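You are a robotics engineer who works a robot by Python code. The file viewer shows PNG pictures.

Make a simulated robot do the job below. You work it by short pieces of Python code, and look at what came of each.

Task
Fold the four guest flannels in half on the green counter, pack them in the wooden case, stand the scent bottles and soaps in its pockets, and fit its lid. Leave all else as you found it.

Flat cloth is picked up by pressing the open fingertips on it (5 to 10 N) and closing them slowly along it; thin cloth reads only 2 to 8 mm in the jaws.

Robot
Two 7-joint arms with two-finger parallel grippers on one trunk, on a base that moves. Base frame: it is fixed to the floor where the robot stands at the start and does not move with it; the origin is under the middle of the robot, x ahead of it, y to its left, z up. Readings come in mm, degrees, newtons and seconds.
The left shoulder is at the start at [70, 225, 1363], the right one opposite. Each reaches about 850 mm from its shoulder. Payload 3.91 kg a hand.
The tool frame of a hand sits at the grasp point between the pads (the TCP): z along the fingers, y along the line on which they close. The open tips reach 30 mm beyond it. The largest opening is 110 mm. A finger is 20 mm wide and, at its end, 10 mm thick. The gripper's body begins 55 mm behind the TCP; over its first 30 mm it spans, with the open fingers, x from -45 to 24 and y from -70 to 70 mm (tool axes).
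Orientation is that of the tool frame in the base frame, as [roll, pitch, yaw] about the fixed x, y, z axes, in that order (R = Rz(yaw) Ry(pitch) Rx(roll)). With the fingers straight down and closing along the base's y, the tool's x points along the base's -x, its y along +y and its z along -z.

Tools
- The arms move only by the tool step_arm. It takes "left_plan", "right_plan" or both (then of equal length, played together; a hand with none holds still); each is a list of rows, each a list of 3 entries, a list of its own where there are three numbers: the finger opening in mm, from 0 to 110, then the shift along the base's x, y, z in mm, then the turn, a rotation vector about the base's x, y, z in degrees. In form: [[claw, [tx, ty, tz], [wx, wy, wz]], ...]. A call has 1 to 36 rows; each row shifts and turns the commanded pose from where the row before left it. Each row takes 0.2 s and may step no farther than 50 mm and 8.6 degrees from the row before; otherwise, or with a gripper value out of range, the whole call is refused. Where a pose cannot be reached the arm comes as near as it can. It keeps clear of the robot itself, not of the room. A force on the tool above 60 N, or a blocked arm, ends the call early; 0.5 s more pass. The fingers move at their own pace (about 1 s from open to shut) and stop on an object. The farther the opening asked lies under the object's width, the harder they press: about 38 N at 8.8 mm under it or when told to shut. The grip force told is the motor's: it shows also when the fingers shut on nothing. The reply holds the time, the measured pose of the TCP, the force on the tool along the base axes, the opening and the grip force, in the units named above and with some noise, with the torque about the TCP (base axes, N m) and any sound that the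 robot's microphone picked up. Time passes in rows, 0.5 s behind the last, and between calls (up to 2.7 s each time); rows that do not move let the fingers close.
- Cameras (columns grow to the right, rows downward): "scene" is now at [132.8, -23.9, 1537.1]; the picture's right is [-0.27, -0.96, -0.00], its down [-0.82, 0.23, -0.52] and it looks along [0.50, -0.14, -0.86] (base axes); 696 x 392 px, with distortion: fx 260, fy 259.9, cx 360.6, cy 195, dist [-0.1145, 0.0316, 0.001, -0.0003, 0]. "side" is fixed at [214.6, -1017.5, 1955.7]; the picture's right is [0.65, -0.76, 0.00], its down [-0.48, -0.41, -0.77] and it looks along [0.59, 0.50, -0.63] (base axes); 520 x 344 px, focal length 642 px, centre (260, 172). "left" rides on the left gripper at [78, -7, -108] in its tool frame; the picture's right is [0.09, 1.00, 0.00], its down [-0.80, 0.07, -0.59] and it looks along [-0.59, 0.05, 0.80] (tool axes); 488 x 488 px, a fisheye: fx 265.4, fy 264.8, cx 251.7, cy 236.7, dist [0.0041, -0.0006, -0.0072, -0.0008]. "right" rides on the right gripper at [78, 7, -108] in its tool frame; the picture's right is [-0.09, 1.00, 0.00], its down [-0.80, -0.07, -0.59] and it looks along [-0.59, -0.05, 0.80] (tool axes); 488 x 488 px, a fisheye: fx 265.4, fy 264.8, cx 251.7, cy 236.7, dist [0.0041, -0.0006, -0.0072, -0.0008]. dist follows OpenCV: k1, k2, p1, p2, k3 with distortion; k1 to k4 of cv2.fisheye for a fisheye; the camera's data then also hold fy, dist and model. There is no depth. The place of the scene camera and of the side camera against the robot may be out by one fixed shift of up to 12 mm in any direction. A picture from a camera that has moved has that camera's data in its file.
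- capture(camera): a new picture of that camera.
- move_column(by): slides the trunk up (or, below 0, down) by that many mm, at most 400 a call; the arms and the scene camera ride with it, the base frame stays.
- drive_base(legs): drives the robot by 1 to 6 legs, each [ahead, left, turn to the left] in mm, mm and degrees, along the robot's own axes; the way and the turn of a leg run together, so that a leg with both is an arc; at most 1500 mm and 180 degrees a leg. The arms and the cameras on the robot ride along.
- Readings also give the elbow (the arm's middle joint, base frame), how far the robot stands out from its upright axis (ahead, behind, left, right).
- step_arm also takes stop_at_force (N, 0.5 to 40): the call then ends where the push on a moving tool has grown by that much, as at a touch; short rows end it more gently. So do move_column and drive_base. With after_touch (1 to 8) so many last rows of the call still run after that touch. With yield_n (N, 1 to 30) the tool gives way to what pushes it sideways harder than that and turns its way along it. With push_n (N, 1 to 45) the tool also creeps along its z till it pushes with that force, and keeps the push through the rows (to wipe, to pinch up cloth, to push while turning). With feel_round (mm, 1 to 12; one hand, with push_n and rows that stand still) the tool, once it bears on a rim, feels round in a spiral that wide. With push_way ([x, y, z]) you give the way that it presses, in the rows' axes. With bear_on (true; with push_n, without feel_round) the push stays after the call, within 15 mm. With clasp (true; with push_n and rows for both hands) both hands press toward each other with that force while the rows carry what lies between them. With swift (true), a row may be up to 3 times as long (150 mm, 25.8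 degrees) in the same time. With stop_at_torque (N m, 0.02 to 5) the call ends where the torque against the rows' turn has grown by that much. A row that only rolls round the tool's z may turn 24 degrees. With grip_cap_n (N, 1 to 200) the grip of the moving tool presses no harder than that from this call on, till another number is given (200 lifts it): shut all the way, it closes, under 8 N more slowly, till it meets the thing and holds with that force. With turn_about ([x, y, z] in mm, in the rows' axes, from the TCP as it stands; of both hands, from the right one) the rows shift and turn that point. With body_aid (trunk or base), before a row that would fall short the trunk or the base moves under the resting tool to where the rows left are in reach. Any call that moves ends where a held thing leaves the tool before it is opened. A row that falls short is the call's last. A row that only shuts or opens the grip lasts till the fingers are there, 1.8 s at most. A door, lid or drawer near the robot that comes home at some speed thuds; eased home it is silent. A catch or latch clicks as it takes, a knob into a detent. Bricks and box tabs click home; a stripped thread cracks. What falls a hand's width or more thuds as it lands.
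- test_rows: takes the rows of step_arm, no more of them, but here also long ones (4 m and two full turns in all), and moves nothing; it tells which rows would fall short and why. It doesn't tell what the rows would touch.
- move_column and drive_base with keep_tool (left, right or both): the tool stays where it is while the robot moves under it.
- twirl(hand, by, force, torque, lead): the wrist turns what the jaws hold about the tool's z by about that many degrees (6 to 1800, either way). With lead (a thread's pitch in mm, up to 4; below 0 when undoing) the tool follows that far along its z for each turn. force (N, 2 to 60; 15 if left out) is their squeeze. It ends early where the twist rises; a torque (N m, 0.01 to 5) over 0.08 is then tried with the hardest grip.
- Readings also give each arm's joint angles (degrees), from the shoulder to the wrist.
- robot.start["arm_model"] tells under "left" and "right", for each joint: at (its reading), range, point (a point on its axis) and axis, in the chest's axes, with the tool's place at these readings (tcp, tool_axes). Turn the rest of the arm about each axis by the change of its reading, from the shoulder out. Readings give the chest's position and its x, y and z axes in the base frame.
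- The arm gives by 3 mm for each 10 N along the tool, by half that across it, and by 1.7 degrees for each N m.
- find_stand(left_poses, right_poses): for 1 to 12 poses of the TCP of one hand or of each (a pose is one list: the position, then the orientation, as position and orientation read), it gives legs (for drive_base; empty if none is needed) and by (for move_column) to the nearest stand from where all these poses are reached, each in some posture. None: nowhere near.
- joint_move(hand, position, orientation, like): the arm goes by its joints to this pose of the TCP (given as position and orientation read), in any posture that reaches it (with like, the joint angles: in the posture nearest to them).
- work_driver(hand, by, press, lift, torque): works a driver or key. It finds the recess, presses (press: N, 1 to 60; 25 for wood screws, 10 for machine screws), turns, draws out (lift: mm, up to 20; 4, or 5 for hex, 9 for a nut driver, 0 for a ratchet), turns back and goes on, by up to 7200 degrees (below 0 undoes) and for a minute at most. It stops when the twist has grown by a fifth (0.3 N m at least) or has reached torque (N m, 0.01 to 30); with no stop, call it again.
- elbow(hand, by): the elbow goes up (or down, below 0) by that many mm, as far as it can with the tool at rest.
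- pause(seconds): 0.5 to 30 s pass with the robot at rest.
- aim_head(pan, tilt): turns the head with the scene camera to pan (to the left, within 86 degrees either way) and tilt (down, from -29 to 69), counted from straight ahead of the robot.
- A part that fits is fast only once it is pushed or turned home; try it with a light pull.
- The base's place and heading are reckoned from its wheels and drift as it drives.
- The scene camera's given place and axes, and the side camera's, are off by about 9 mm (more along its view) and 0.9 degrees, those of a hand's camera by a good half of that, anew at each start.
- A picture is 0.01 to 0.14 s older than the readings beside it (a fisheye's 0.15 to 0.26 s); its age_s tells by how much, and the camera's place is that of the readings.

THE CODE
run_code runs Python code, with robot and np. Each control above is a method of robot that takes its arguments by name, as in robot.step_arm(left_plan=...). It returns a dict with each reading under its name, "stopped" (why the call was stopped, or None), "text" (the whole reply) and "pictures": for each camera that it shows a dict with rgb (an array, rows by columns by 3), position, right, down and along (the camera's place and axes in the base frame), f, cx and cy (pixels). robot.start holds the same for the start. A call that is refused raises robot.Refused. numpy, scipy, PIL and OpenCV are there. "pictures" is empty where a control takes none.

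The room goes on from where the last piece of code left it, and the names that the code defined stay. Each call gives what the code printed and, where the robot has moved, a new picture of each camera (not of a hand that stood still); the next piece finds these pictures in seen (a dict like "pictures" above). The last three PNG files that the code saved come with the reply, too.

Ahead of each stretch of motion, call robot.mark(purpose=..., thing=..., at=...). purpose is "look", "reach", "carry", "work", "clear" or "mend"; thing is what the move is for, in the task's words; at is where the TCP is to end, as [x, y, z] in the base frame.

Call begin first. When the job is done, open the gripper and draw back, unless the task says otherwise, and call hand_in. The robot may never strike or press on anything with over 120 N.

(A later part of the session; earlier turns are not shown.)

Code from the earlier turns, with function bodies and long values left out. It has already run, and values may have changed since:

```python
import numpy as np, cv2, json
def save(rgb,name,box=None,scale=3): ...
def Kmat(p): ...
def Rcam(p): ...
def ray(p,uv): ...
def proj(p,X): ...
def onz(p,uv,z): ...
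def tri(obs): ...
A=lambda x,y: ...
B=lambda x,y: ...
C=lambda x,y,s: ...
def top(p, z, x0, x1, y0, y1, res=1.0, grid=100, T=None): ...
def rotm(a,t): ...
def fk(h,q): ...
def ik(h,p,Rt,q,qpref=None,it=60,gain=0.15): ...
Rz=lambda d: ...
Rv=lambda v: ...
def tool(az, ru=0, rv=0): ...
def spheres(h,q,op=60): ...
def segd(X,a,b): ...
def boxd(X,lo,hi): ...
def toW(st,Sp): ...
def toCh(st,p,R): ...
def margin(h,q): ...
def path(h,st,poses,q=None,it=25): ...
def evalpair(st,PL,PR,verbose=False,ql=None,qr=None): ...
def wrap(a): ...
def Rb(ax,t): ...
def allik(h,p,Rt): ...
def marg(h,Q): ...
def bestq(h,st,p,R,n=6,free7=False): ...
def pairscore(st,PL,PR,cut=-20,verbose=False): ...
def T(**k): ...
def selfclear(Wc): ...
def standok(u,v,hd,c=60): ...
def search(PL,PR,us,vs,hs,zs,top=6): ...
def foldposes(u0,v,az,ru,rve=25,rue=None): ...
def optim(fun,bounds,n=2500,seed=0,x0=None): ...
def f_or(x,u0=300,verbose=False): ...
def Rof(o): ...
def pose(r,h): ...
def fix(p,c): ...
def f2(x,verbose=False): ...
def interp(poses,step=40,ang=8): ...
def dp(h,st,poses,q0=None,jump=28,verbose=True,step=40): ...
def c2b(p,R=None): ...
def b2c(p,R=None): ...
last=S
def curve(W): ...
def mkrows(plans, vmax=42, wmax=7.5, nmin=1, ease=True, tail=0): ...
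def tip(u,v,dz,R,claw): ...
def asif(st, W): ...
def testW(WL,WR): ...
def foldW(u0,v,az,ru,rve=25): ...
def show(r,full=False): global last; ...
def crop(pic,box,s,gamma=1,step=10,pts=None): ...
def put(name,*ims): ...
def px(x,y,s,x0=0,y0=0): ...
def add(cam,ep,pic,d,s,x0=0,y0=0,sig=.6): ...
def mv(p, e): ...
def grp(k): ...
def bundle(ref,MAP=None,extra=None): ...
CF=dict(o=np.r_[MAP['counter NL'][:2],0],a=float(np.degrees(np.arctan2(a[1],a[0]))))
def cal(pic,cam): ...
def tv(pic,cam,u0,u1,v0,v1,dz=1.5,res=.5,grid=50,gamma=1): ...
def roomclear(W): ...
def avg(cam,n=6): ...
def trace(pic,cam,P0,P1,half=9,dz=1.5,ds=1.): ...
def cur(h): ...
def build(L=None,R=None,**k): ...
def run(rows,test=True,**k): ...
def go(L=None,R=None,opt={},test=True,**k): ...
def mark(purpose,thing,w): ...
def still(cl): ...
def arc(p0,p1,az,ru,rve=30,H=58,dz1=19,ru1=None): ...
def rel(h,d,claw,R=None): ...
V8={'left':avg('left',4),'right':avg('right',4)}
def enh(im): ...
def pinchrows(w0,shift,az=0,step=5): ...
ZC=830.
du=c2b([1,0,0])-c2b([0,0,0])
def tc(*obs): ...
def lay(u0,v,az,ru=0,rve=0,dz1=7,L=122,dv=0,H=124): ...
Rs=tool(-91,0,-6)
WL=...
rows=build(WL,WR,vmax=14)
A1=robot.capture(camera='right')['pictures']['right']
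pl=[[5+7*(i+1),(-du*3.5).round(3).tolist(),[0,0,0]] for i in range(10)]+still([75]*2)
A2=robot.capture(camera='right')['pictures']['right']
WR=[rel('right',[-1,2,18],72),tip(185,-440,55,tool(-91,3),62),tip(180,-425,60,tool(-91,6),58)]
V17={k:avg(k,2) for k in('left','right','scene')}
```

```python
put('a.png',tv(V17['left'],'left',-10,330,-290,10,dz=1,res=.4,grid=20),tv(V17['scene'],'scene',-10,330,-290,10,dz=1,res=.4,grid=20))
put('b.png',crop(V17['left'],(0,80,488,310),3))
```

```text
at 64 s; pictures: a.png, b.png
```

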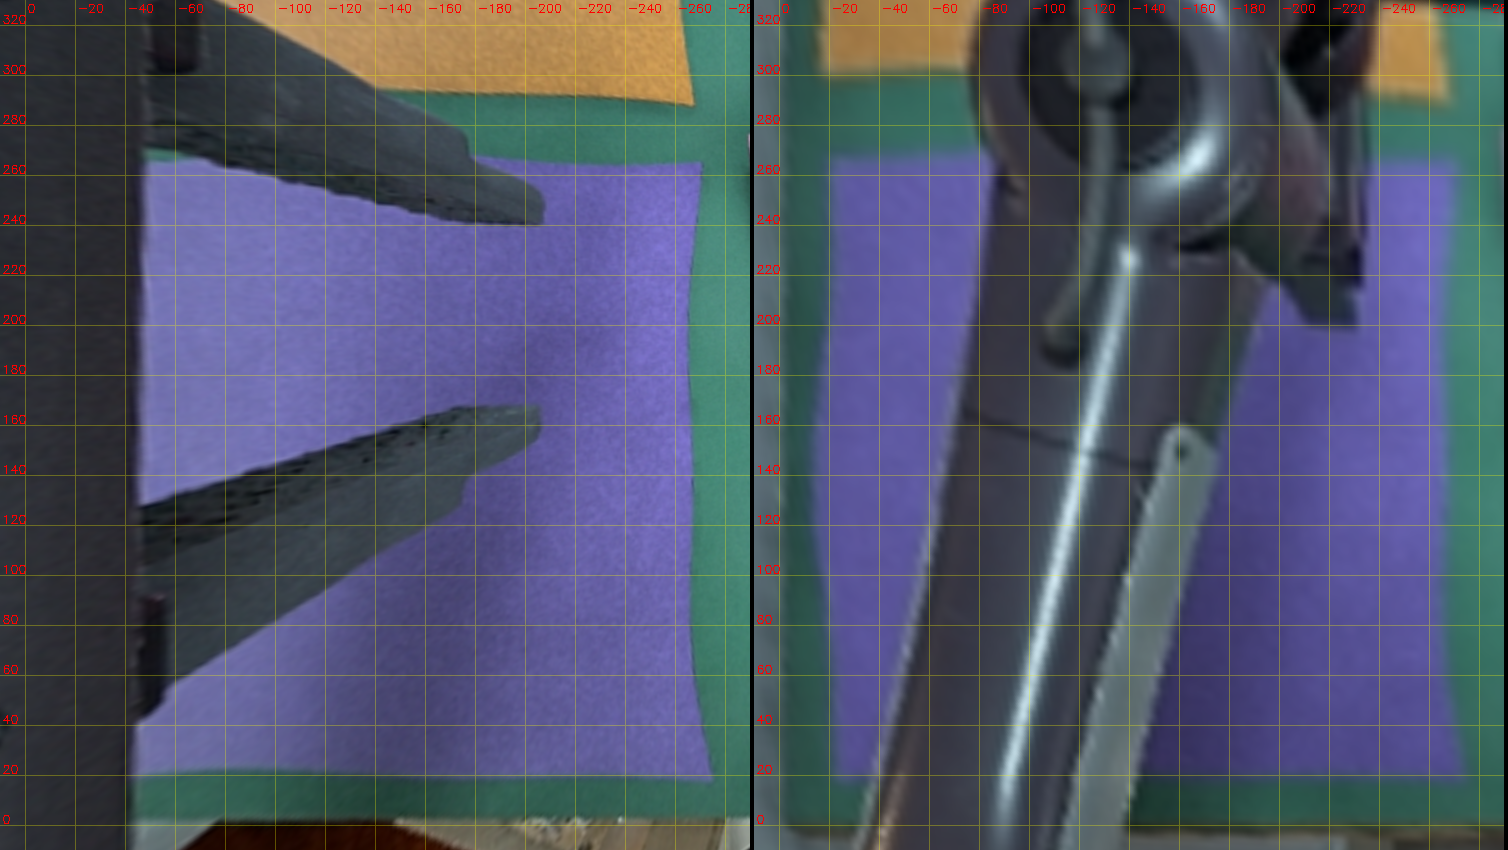

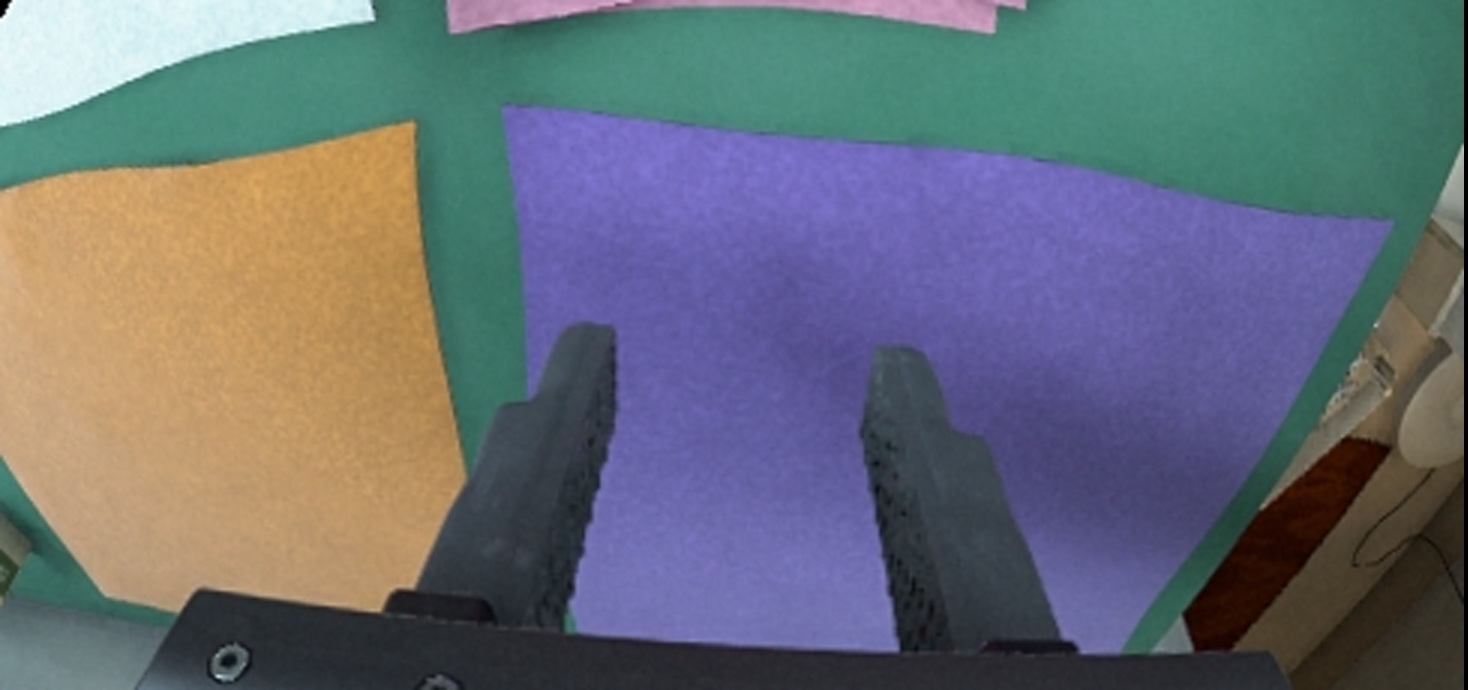

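```python
Rt=tool(-90,15)
def foldseq(uc,v,az,ru,rve,back=17,dv=0):
    R=tool(az,ru)
    return [tip(uc,v,7,R,52),tip(uc-back*.5,v+dv*.6,60,R,0),tip(uc-back,v+dv,120,R,0)]+lay(uc-back,v+dv,az,ru,rve,dz1=10,L=120,H=118)
for rve in(-25,-15):
    WL=[tip(165,-100,45,tool(-90,13),52)]+foldseq(142.3,-54,-90,15,rve);WR=[tip(155,-285,45,tool(-90,13),52)]+foldseq(142,-234,-90,15,rve)
    print(rve,T(**build(WL,WR,vmax=40))[:300])
WL=[tip(160,-85,42,tool(-90,14),52),tip(142.3,-54,7,Rt,52)];WR=[tip(152,-266,42,tool(-90,14),52),tip(142,-234,7,Rt,52)]
mark('reach','purple flannel',WL[-1])
r=go(WL,WR,vmax=32,tail=1)
```

```text
-25 right hand would fall short: row 13, 14, 15 (row 13: the arm would meet the robot's body; short by 4.0 mm and 1.0 degrees; the last pose is in reach with the trunk moved by -400.0 mm; with body_aid the robot looks for a place from which the rows are in reach)
-15 right hand would fall short: row 14, 15 (row 14: the arm would meet the robot's body; short by 7.0 mm and 1.0 degrees; the last pose is in reach with the trunk moved by -300.0 mm; with body_aid the robot looks for a place from which the rows are in reach)
rows 9
t 66.7 stopped None base [287.0, -310.7, 2.4] chest z 1361.1
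left tip(c) [142.2 -54.6 839.7] z-axis [-0.0, 0.26, -0.97] az -89.8 F [2.2, 1.4, -0.8] w 52.6 g 0.0 q [-2, 15, -6, 94, 2, -89, 85] elb [-219. -144. 1071.]
right tip(c) [ 141.2 -234.3  839.6] z-axis [-0.0, 0.26, -0.97] az -89.8 F [-0.1, 0.2, -1.1] w 51.2 g 0.0 q [70, -5, -113, 69, -48, -10, 83] elb [ 138. -568. 1254.]
  > left joints allow a turn about the tool's z of: [330.0, -160.0]
  > right joints allow a turn about the tool's z of: [150.0, -280.0]
at 67 s; pictures: scene, right, left, side
```

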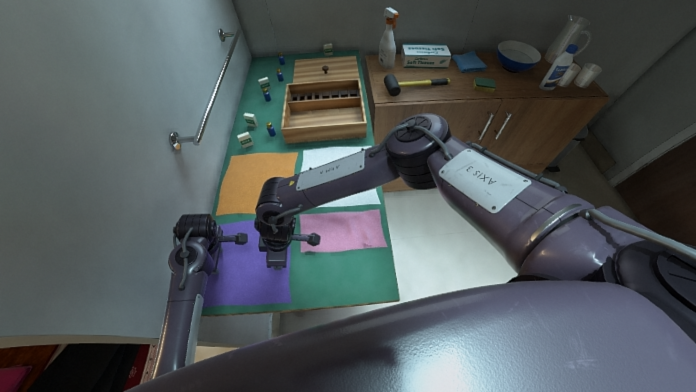

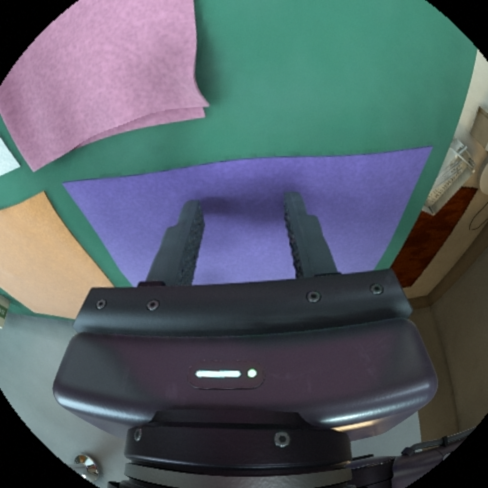

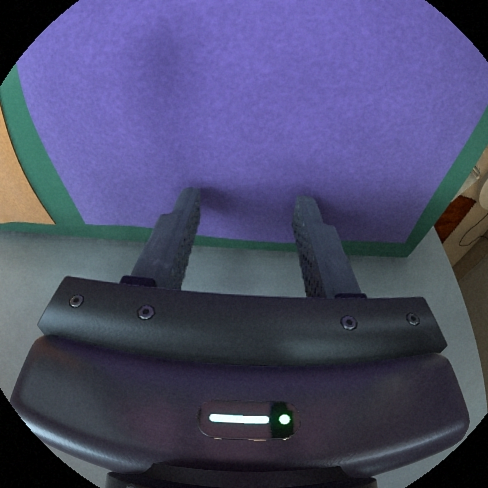

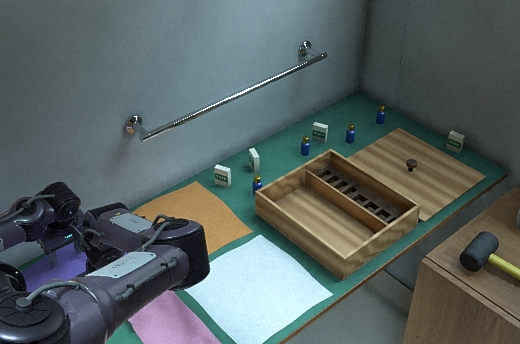

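```python
V18=dict(seen)
def gp(pic,cam,uv,dz=1):return b2c(onz(cal(pic,cam),uv,ZC+dz))[...,:2].round(1)
print(gp(V18['left'],'left',[(84.5,223),(407,256)]),gp(V18['right'],'right',[(62.5,183),(432.5,147)]))
for rve in(-20,-12,-6,0):
  for ru1 in(15,22):
    def sq(uc,v):
        W=foldseq(uc,v,-90,15,rve)[:3]
        return W+lay(uc-17,v,-90,ru1,rve,dz1=10,L=120,H=118)
    print(rve,ru1,T(**build(sq(142.3,-54),sq(142,-234),vmax=25))[:150])
```

```text
[[264.  -19.8]
 [  2.5  -5.7]] [[ 262.1 -270.6]
 [  17.1 -273.1]]
-20 15 right hand would fall short: row 12, 13, 14 (row 12: the arm would meet the robot's body; short by 9.0 mm and 1.0 degrees; the last pose is in reach w
-20 22 right hand would fall short: row 13 (row 13: the arm would meet the robot's body; short by 6.0 mm and 1.0 degrees; the last pose is in reach with the 
-12 15 every row is in reach
-12 22 every row is in reach
-6 15 every row is in reach
-6 22 every row is in reach
0 15 every row is in reach
0 22 every row is in reach
at 67 s; pictures: scene, side
```

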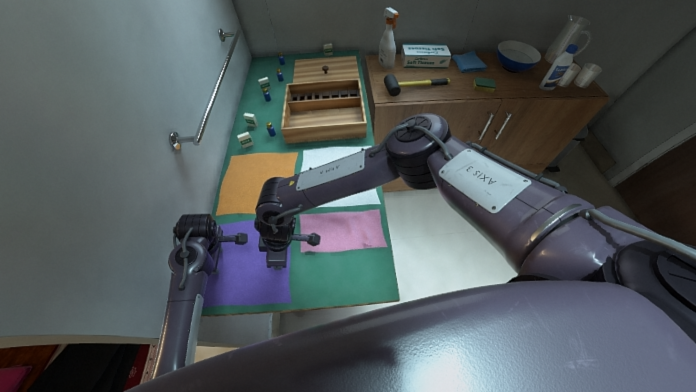

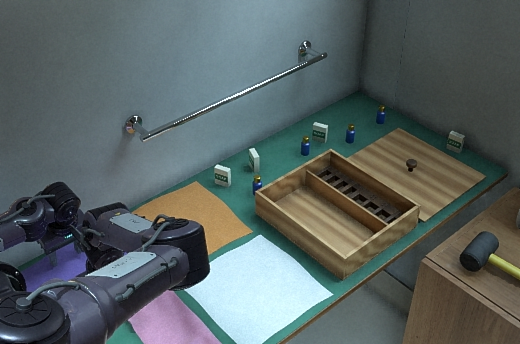

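```python
def press(w,dl=0,dr=0,down=5,n=7):
    f=lambda d:[[w,(du*d*.6+[0,0,-down*.6]).round(3).tolist(),[0,0,0]],[w,(du*d*.4+[0,0,-down*.4]).round(3).tolist(),[0,0,0]]]+still([w]*4)
    return run(dict(left_plan=f(dl),right_plan=f(dr)),test=False,push_n=n,push_way=[0,0,-1])
def closerows(w0,step=5):
    ws=list(np.arange(w0-step,11,-step))+[6,0]
    return [[float(w),[0,0,-0.02],[0,0,0]] for w in ws]+still([0,0])
robot.mark(purpose='work',thing='purple flannel',at=c2b([141,-150,ZC+31]).round().tolist())
r=press(52,-1,-1)
if min(r['left_contact_force'][2],r['right_contact_force'][2])>4:
    r=run(dict(left_plan=closerows(52,4),right_plan=closerows(52,4)),test=False,push_n=7,push_way=[0,0,-1])
```

```text
t 68.2 stopped None base [287.0, -310.7, 2.4] chest z 1361.1
left tip(c) [141.8 -54.2 833.9] z-axis [0.0, 0.26, -0.97] az -89.7 F [3.3, -0.2, 5.5] w 51.2 g 0.0 q [-2, 15, -7, 93, 2, -88, 85] elb [-219. -144. 1071.]
right tip(c) [ 140.9 -234.1  834. ] z-axis [0.0, 0.26, -0.97] az -89.8 F [0.6, -1.1, 8.1] w 51.2 g 0.2 q [70, -5, -113, 68, -48, -10, 82] elb [ 135. -566. 1250.]
  > left joints allow a turn about the tool's z of: [360.0, -170.0]
  > right joints allow a turn about the tool's z of: [150.0, -280.0]
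t 74.2 stopped None base [287.1, -310.7, 2.4] chest z 1361.1
left tip(c) [141.9 -54.5 833.9] z-axis [0.0, 0.26, -0.97] az -89.9 F [3.0, -0.5, 6.0] w 2.2 g 37.8 q [-2, 16, -7, 94, 2, -88, 85] elb [-220. -143. 1071.]
right tip(c) [ 140.7 -233.9  834. ] z-axis [-0.0, 0.25, -0.97] az -89.9 F [0.6, 0.2, 6.9] w 2.2 g 35.9 q [69, -5, -113, 68, -48, -10, 82] elb [ 135. -566. 1249.]
  > left joints allow a turn about the tool's z of: [360.0, -170.0]
  > right joints allow a turn about the tool's z of: [150.0, -280.0]
at 74 s; pictures: scene, right, left, side
```

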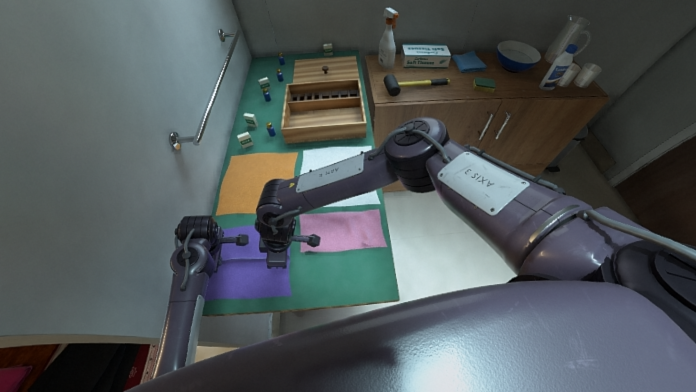

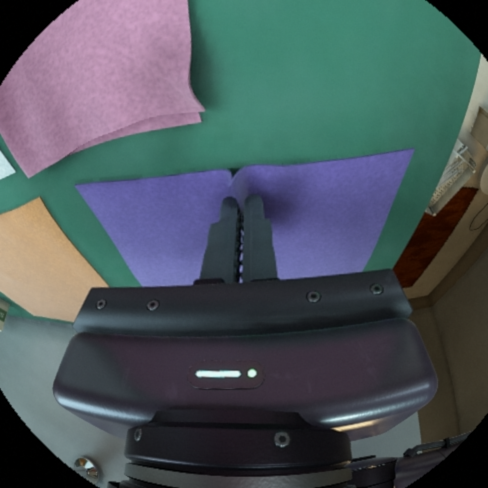

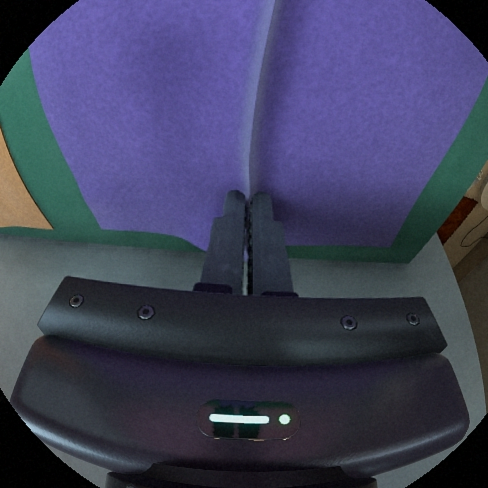

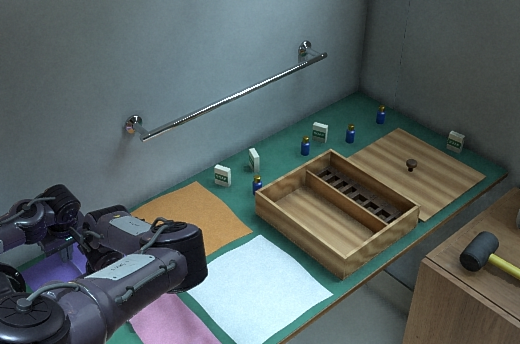

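```python
V19=dict(seen)
print(gp(V19['left'],'left',[(101,229),(389,246)]),gp(V19['right'],'right',[(75,185),(415,149)]))
WL=[tip(136,-57,60,Rt,0),tip(125,-60,122,Rt,0)];WR=[tip(135,-236.5,60,Rt,0),tip(124,-239.5,122,Rt,0)]
mark('work','purple flannel',WL[-1])
r=go(WL,WR,vmax=22,tail=2)
put('b.png',crop(robot.capture(camera='scene')['pictures']['scene'],(180,200,340,310),8))
```

```text
[[246.1 -20.7]
 [ 35.1 -25.3]] [[ 246.3 -270.3]
 [  34.7 -273.7]]
rows 9
t 76.1 stopped None base [287.0, -310.7, 2.4] chest z 1361.9
left tip(c) [123.5 -59.8 951.1] z-axis [-0.0, 0.26, -0.97] az -89.9 F [0.0, -0.5, -0.5] w 2.2 g 38.0 q [-4, 16, -2, 113, 2, -107, 81] elb [-227. -141. 1073.]
right tip(c) [ 124.4 -239.8  951.8] z-axis [-0.0, 0.26, -0.97] az -90.0 F [-0.3, 0.3, -0.9] w 2.2 g 36.0 q [80, 1, -103, 87, -61, -11, 94] elb [ 161. -593. 1305.]
  > left joints allow a turn about the tool's z of: [60.0, -120.0]
  > right joints allow a turn about the tool's z of: [90.0, -190.0]
at 76 s; pictures: scene, right, left, side, b.png
```

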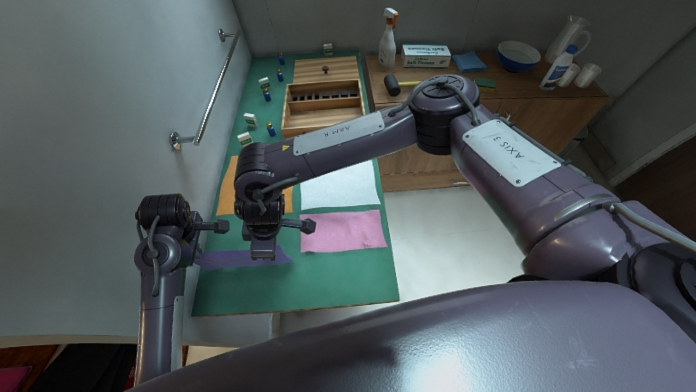

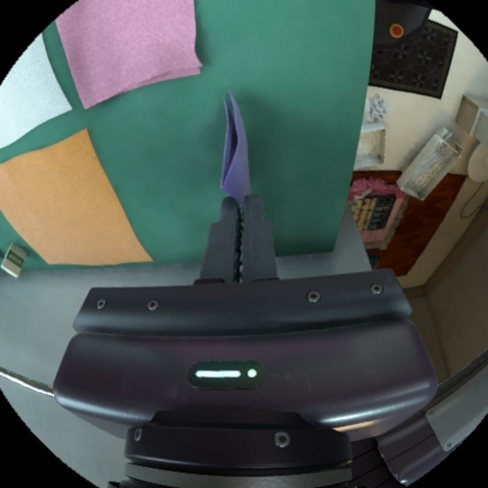

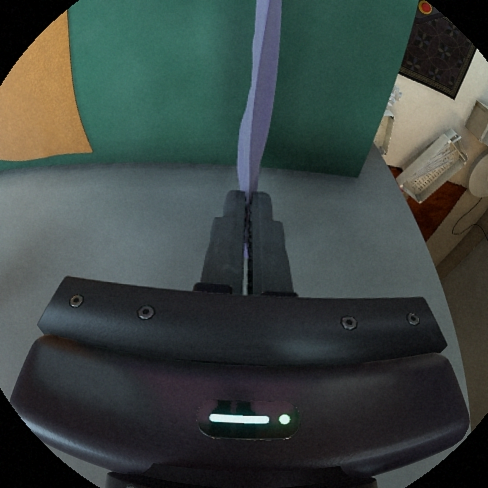

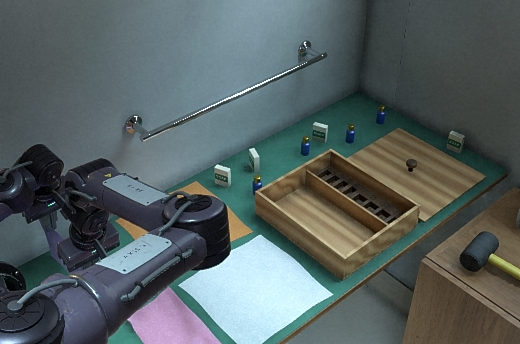

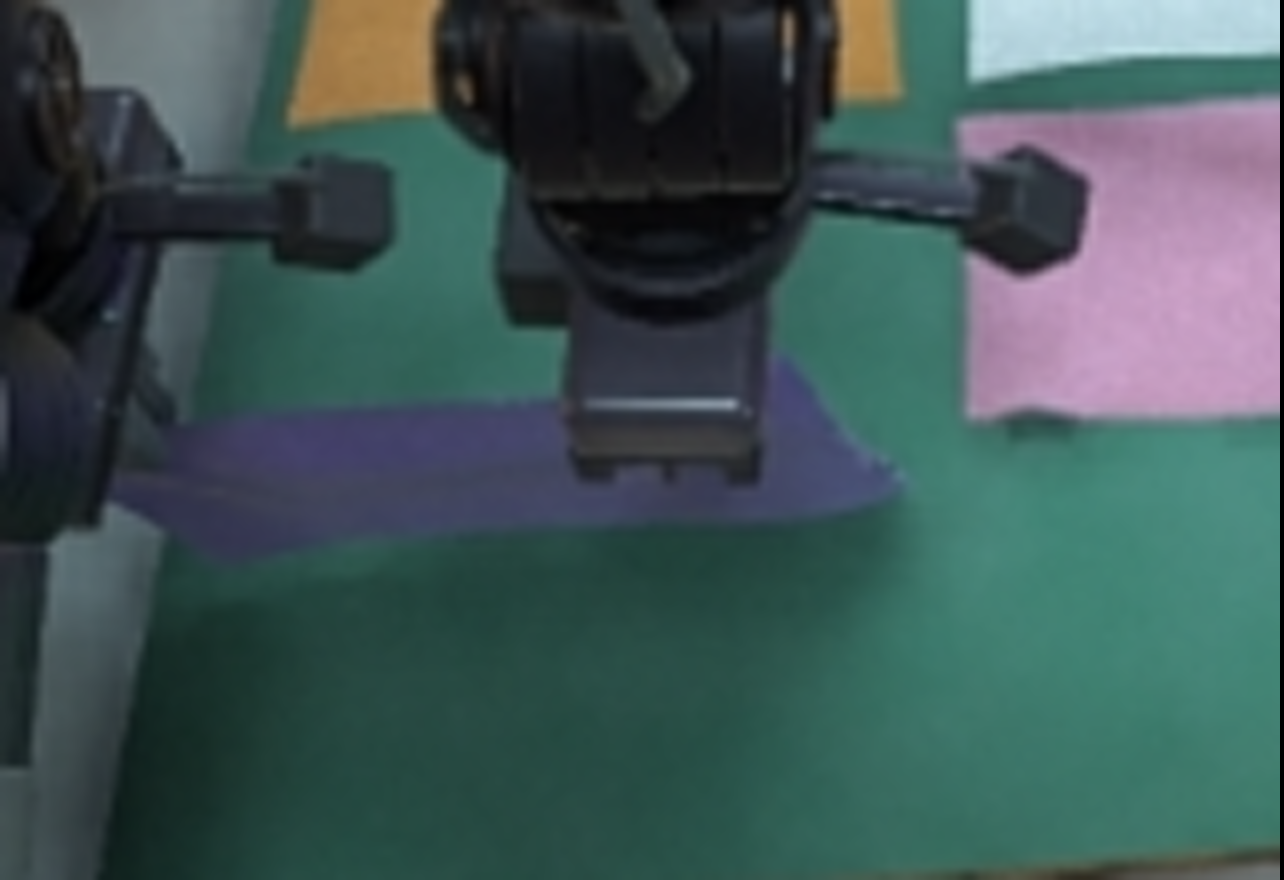

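```python
WL=lay(125,-60,-90,15,-10,dz1=11,L=122,H=121);WR=lay(124,-239.5,-90,15,-10,dz1=11,L=122,H=121)
mark('work','purple flannel',WL[-1])
r=go(WL,WR,vmax=20,tail=1)
```

```text
rows 11
t 79.9 stopped None base [287.0, -310.7, 2.4] chest z 1361.5
left tip(c) [247.9 -60.3 843.8] z-axis [-0.17, 0.26, -0.95] az -90.1 F [0.3, 0.4, 0.0] w 2.2 g 38.0 q [27, 10, -15, 61, 3, -94, 86] elb [ -75. -146. 1105.]
right tip(c) [ 245.6 -239.6  843.1] z-axis [-0.17, 0.26, -0.95] az -89.8 F [-1.9, -1.5, 0.2] w 2.2 g 35.7 q [70, -17, -117, 27, -53, 24, 63] elb [ 109. -509. 1254.]
  > left joints allow a turn about the tool's z of: [350.0, -170.0]
  > right joints allow a turn about the tool's z of: [10.0, -270.0]
at 80 s; pictures: scene, right, left, side
```

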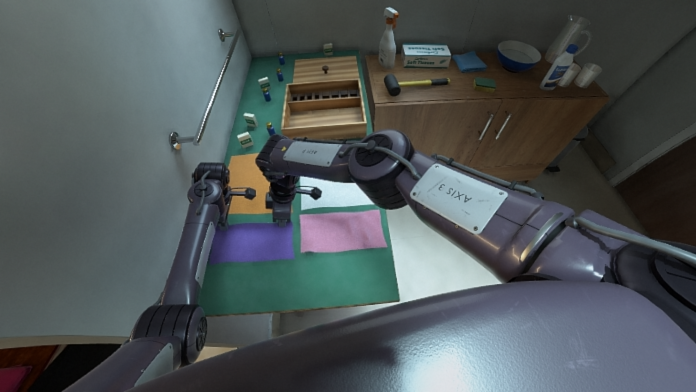

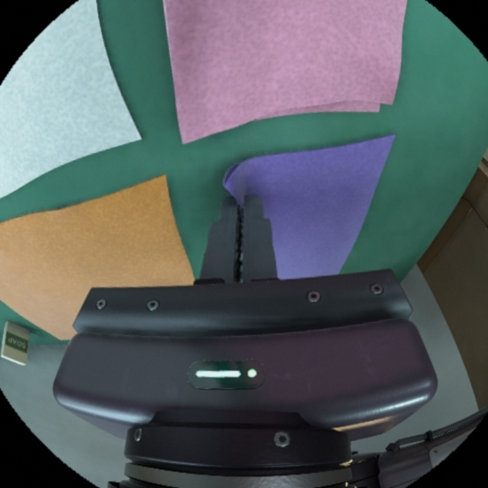

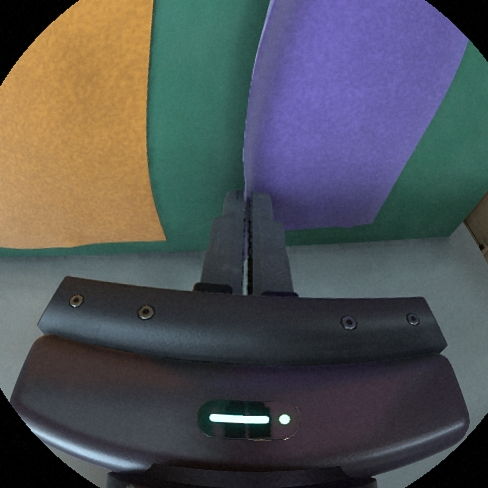

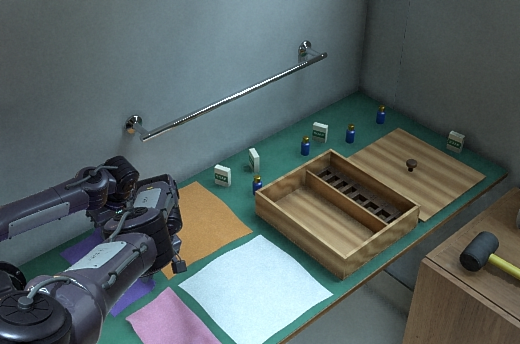

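```python
def release(WL,WR,w=22,vmax=14):
    rows=build(WL,WR,vmax=vmax)
    for k in rows:rows[k]=still([w])+[[max(w,r_[0])]+r_[1:] for r_ in rows[k]]+still([rows[k][-1][0]])
    return run(rows)
WL=[tip(252,-60,12,tool(-90,15,-7),24),tip(262,-62,22,tool(-90,15,-2),32),tip(262,-85,52,tool(-90,13,0),44)]
WR=[tip(250,-240,12,tool(-90,15,-7),24),tip(260,-242,22,tool(-90,15,-2),32),tip(260,-267,52,tool(-90,13,0),44)]
mark('clear','purple flannel',WL[-1])
r=release(WL,WR)
V20={k:avg(k,2) for k in('left','right','scene')}
put('a.png',enh(tv(V20['left'],'left',110,330,-290,10,dz=2,res=.4,grid=20)),enh(tv(V20['right'],'right',110,330,-330,-100,dz=2,res=.4,grid=20)))
```

```text
t 83.1 stopped None base [287.0, -310.7, 2.4] chest z 1361.5
left tip(c) [261.6 -84.7 883.9] z-axis [-0.0, 0.22, -0.97] az -89.8 F [1.3, -0.4, 0.5] w 45.1 g 0.0 q [20, 10, -13, 77, 3, -94, 85] elb [-103. -153. 1090.]
right tip(c) [ 260.  -267.4  884. ] z-axis [-0.01, 0.22, -0.98] az -90.0 F [0.3, -0.1, 0.2] w 45.1 g 0.1 q [76, -2, -109, 56, -55, 3, 71] elb [ 151. -577. 1284.]
  > left joints allow a turn about the tool's z of: [340.0, -160.0]
  > right joints allow a turn about the tool's z of: [160.0, -270.0]
at 83 s; pictures: scene, right, left, side, a.png
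```

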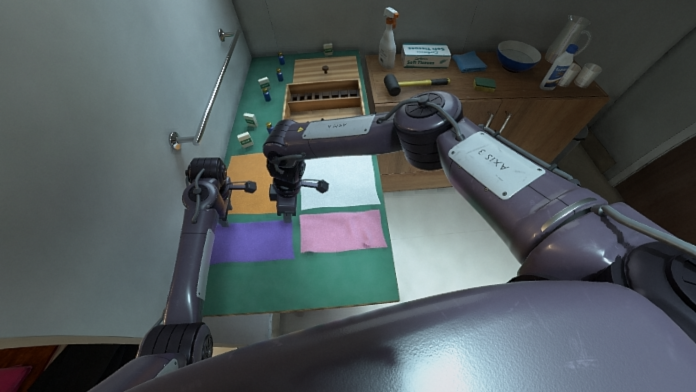

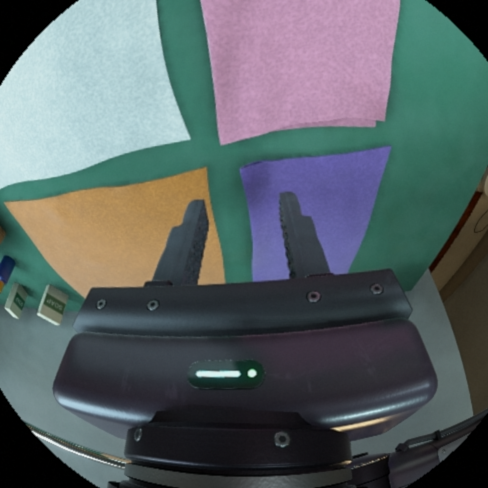

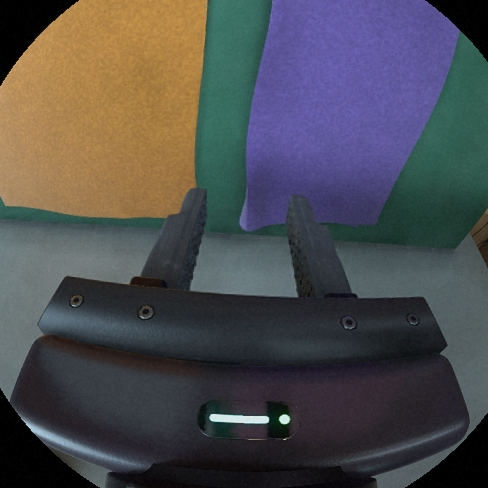

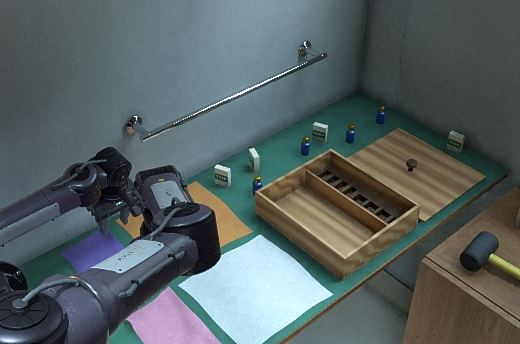

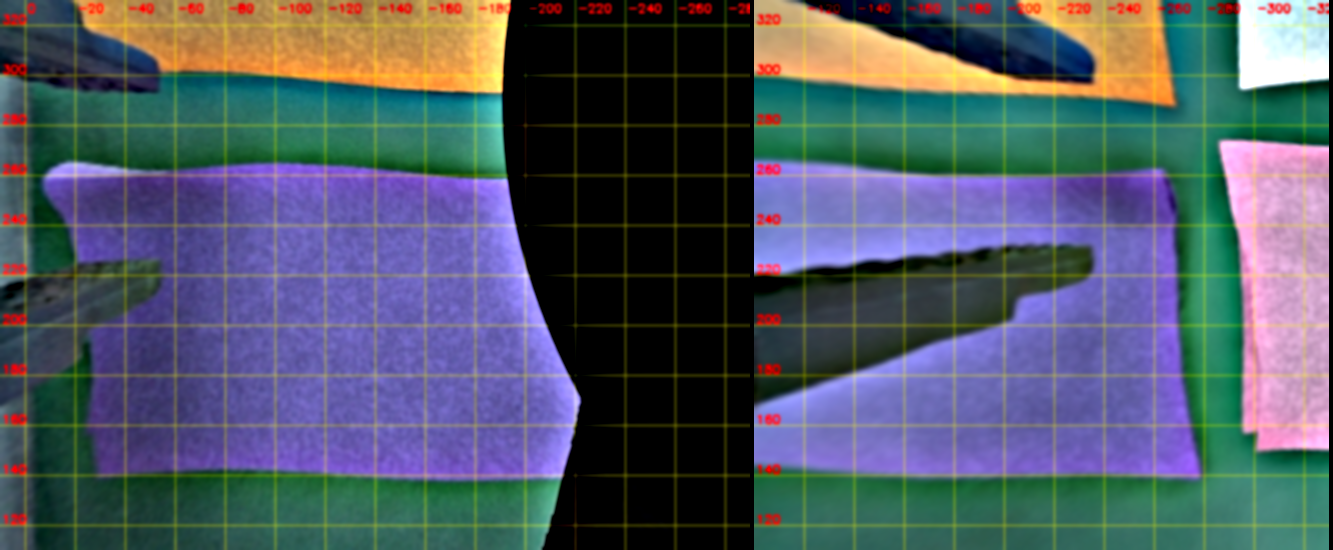

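```python
def torob(X,r=None):
    r=r or last;x,y,hd=r['robot x, y, heading'];return (np.array(X)-[x,y,0])@Rz(hd)
X,e=tri([(cal(V8['right'],'right'),(381,163)),(cal(V8['left'],'left'),(387.5,127))]);print(torob(X),e)
zb=X[2]-10
print(torob(onz(cal(V8['right'],'right'),[(361,77),(368,135),(400,74)],zb)),torob(onz(cal(V8['left'],'left'),[(379,33),(381,93)],zb)))
put('a.png',crop(V8['right'],(240,0,488,220),3.5,.5),crop(V8['left'],(300,0,488,200),3.5,.5))
def stand():
    x,y,hd=last['robot x, y, heading'];p=b2c([x,y,0]);return [p[0],p[1],hd-CF['a'],last['chest position'][2]]
print(stand())
```

```text
[-68.3 182.9 277. ] [3.2, 3.2]
[[ -50.1  -82.1  267. ]
 [ -38.4   87.7  267. ]
 [-173.5  -73.8  267. ]] [[-58.7 -83.4 267. ]
 [-54.8  87.7 267. ]]
[np.float64(-235.98958540426477), np.float64(-456.79885765781484), 10.97741858489497, 1361.5]
at 83 s; pictures: a.png
```

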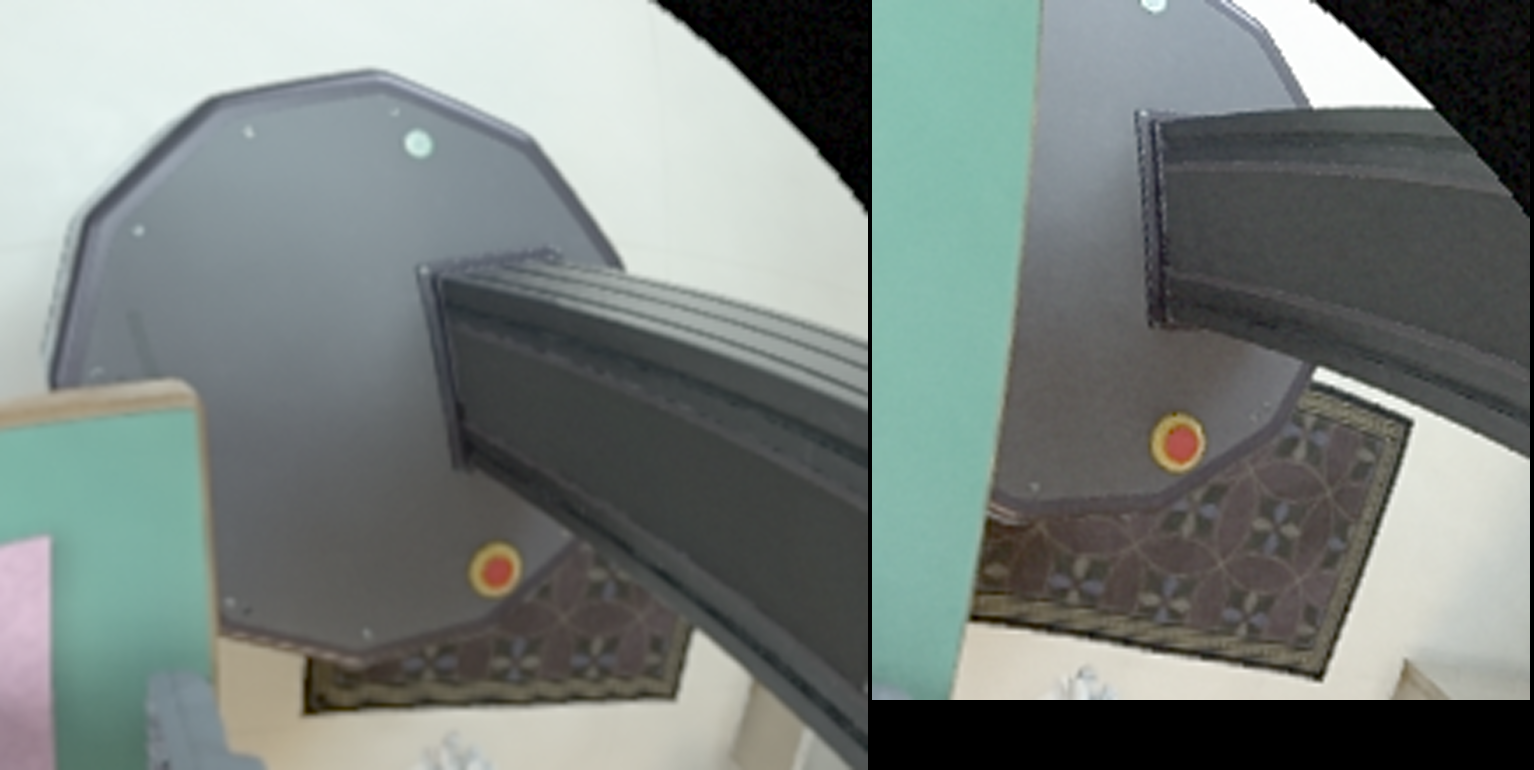

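```python
def roomclear(W):
    X=W[:,:3];r=W[:,3];zr=1077
    wall=(boxd(X,[-40,0,0],[1300,200,2500])-r).min()
    rail=min((segd(X,[383,-62,zr],[1000,-62,zr])-r-9).min(),(segd(X,[400,0,zr],[400,-61,zr])-r-12).min(),(segd(X,[980,0,zr],[980,-61,zr])-r-12).min())
    back=(1236-X[:,0]-r).min()
    cnt=(boxd(X[:-4],[0,-560,790],[1236,0,ZC])-r[:-4]).min()
    return wall,rail,back,cnt
def colclear(u,v,hd):
    cs=np.array([[x,y,0] for x in np.linspace(-180,-55,6) for y in np.linspace(-80,80,9)])@Rz(hd).T+[u,v,0]
    return boxd(cs,[0,-560,0],[1236,0,1]).min()
def standok(u,v,hd,c=45):
    return colclear(u,v,hd)>=c and v<-330 and u<540
def orangeW(v,uc,ru=30,dv=-24):
    R=tool(-91,ru)
    return [tip(uc,v,7,R,52),tip(uc+6,v+dv*.6,55,R,0),tip(uc+14,v+dv,121,R,0)]+lay(uc+14,v+dv,-90,ru,12,dz1=11,L=-122,H=121)
def whiteW(v,uc,d=-1):
    R=tool(-90)
    return [tip(uc,v,7,R,52),tip(uc-d*6,v,55,R,0),tip(uc-d*14,v,121,R,0)]+lay(uc-d*14,v,-90,0,-12*d,dz1=11,L=122*d,H=121)
WLo=orangeW(-53,425);WRo=orangeW(-234,418);WLw=whiteW(-329,421);WRw=whiteW(-511,420)
pr=lambda W:[(w[0],w[1]) for w in W]
res=[]
for u in(-110,-70,-30,0):
  for v in(-420,-470,-520,-570):
    for hd in(5,12,20,28):
      if not standok(u,v,hd):continue
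      for z in(1300,1362):
        st=[u,v,hd,z];s=pairscore(st,pr([WLo[0],WLo[2],WLo[-1],WLw[0],WLw[-1]]),pr([WRo[0],WRo[2],WRo[-1],WRw[0],WRw[-1]]),0)
        res.append((round(float(s),1),st))
res.sort(key=lambda a:-a[0])
for s,st in res[:8]:
    print(s,st,testW(asif(st,WLo+[tip(330,-200,70,tool(-90,15),50)]+WLw),asif(st,WRo+[tip(330,-382,70,tool(-90,15),50)]+WRw))[:260])
pairscore(res[0][1],pr(WLo[:4]+WLo[-1:]),pr(WRo[:4]+WRo[-1:]),-50,True)
```

```text
10.1 [-110, -520, 20, 1362] every row is in reach
9.9 [-70, -570, 28, 1300] left hand would fall short: row 10, 11, 12, 13, 14, 15 (row 10: the arm would meet the robot's body; short by 37.0 mm and 3.0 degrees; the last pose is in reach with the trunk moved by 50.0 mm; with body_aid the robot looks for a place from which the rows are 
9.9 [-30, -470, 5, 1362] every row is in reach
9.8 [0, -520, 12, 1362] every row is in reach
9.7 [-110, -420, 12, 1362] left hand would fall short: row 12, 13, 14, 15, 16, 17 (row 12: the arm would meet the robot's body; short by 56.0 mm and 0.0 degrees; another posture of the arm reaches the last pose; with body_aid the robot looks for a place from which the rows are in reach)
9.7 [-70, -470, 12, 1362] left hand would fall short: row 12, 13, 14, 15, 16 (row 12: the arm would meet the robot's body; short by 66.0 mm and 0.0 degrees; another posture of the arm reaches the last pose; with body_aid the robot looks for a place from which the rows are in reach)
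9.7 [-30, -470, 12, 1362] every row is in reach
9.7 [-30, -520, 12, 1362] every row is in reach
[ 49.   2. -39.  25.   1. -69.  94.] [  72.   -3. -124.   41.  -24.   18.   82.] 10 20 26
[ 54.   7. -46.  32. -37. -74. 130.] [  77.    6. -116.   54.  -31.   12.   78.] 14 28 26
[ 54. -11. -21.  26.  66. -69.  26.] [  83.   12. -110.   64.  -39.   11.   78.] 11 33 9
[ 45.  -6. -27.  41.  68. -73.  26.] [  80.   13. -109.   69.  -37.    4.   78.] 15 36 7
[ 11.   3. -21.  75.  54. -61.  34.] [ 48.  16. -87.  78. -31. -35.  54.] 26 39 25
at 83 s; pictures: scene, side
```

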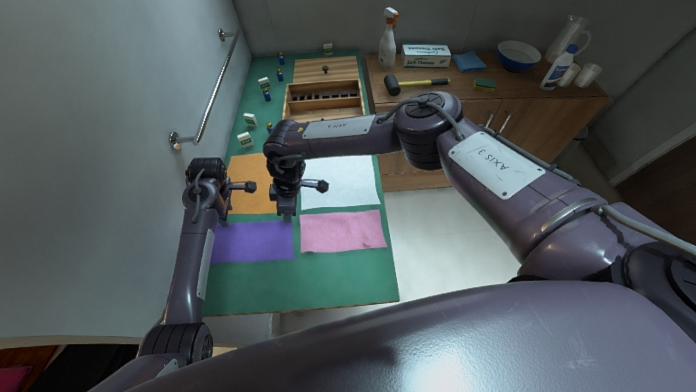

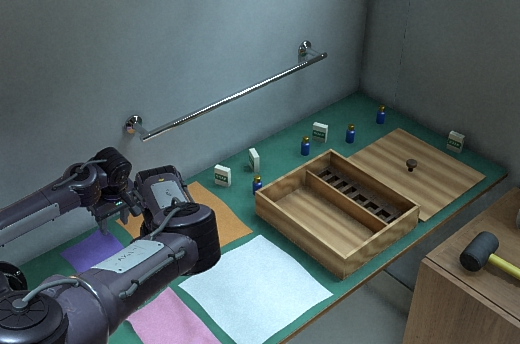

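```python
def legs_to(sts):
    s=stand();p=np.array(s[:2]);hd=s[2];out=[]
    for u,v,h in sts:
        d=np.array([u,v])-p;th=np.radians(h-hd)
        loc=Rz(-(hd+(h-hd)/2))[:2,:2]@d
        if abs(th)>1e-4:loc=loc*(th/2)/np.sin(th/2)
        out.append([round(float(loc[0]),1),round(float(loc[1]),1),round(float(h-hd),2)]);p=np.array([u,v]);hd=h
    return out
stB=[-30,-495,12,1362];print(colclear(*stB[:3]))
WLw=[tip(421,-329,7,tool(-90),52),tip(457,-329,121,tool(-90),0)]+lay(457,-329,-90,0,12,dz1=11,L=-122,H=121)
WRw=[tip(420,-511,7,tool(-90),52),tip(456,-511,121,tool(-90),0)]+lay(456,-511,-90,0,12,dz1=11,L=-122,H=121)
t=testW(asif(stB,WLo+[tip(330,-200,70,tool(-90,15),50)]+WLw),asif(stB,WRo+[tip(330,-382,70,tool(-90,15),50)]+WRw));print(t)
if 'every' in t:
    mark('reach','orange flannel',WLo[0])
    r=robot.drive_base(legs=legs_to([stB[:3]]));show(r);print(stand())
```

```text
71.50723823786625
every row is in reach
t 85.6 stopped None base [478.3, -379.3, 3.5] chest z 1361.5
left tip(c) [ 459.6 -115.7  884. ] z-axis [-0.01, 0.22, -0.97] az -88.8 F [1.9, 0.6, 0.7] w 45.1 g 0.0 q [20, 10, -13, 77, 3, -94, 85] elb [  96. -190. 1090.]
right tip(c) [ 461.  -297.8  883.9] z-axis [-0.01, 0.22, -0.98] az -89.0 F [-0.5, -0.8, -1.9] w 45.1 g 0.1 q [76, -2, -109, 56, -55, 3, 71] elb [ 357. -609. 1284.]
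[np.float64(-36.59783903992169), np.float64(-496.1000215308795), 12.07741858489497, 1361.5]
at 86 s; pictures: scene, right, left, side
```

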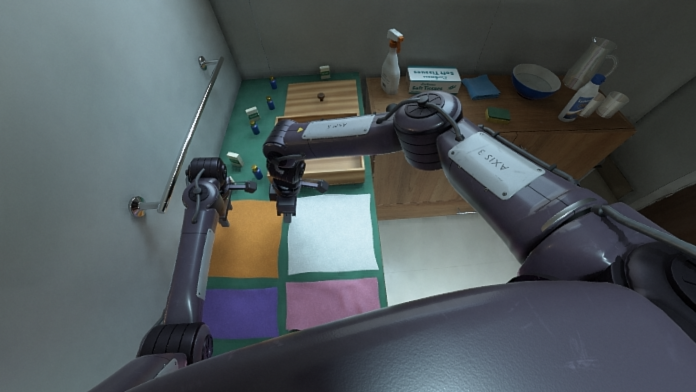

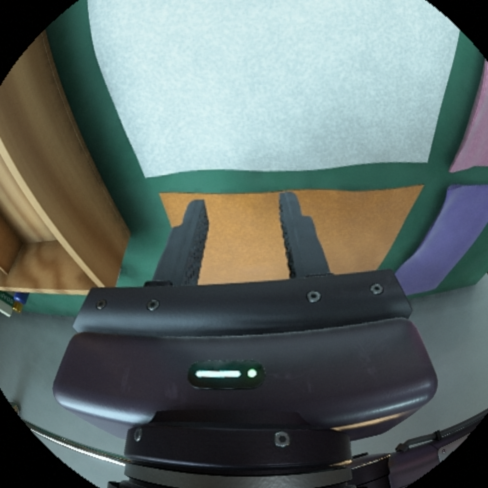

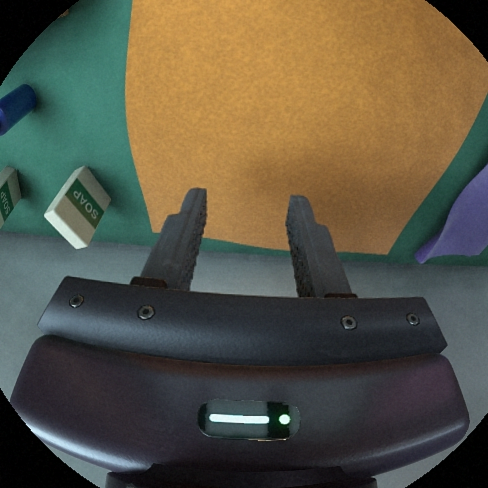

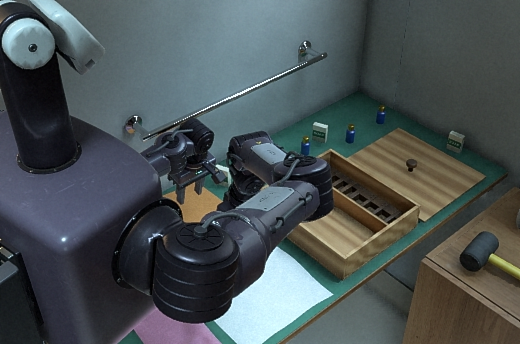

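```python
V21={k:avg(k,3) for k in('left','right','scene')}
put('a.png',crop(V21['left'],(0,60,488,300),3))
put('b.png',crop(V21['right'],(0,120,488,330),3))
put('c.png',crop(V21['scene'],(120,50,400,360),4))
```

```text
at 86 s; pictures: a.png, b.png, c.png
```

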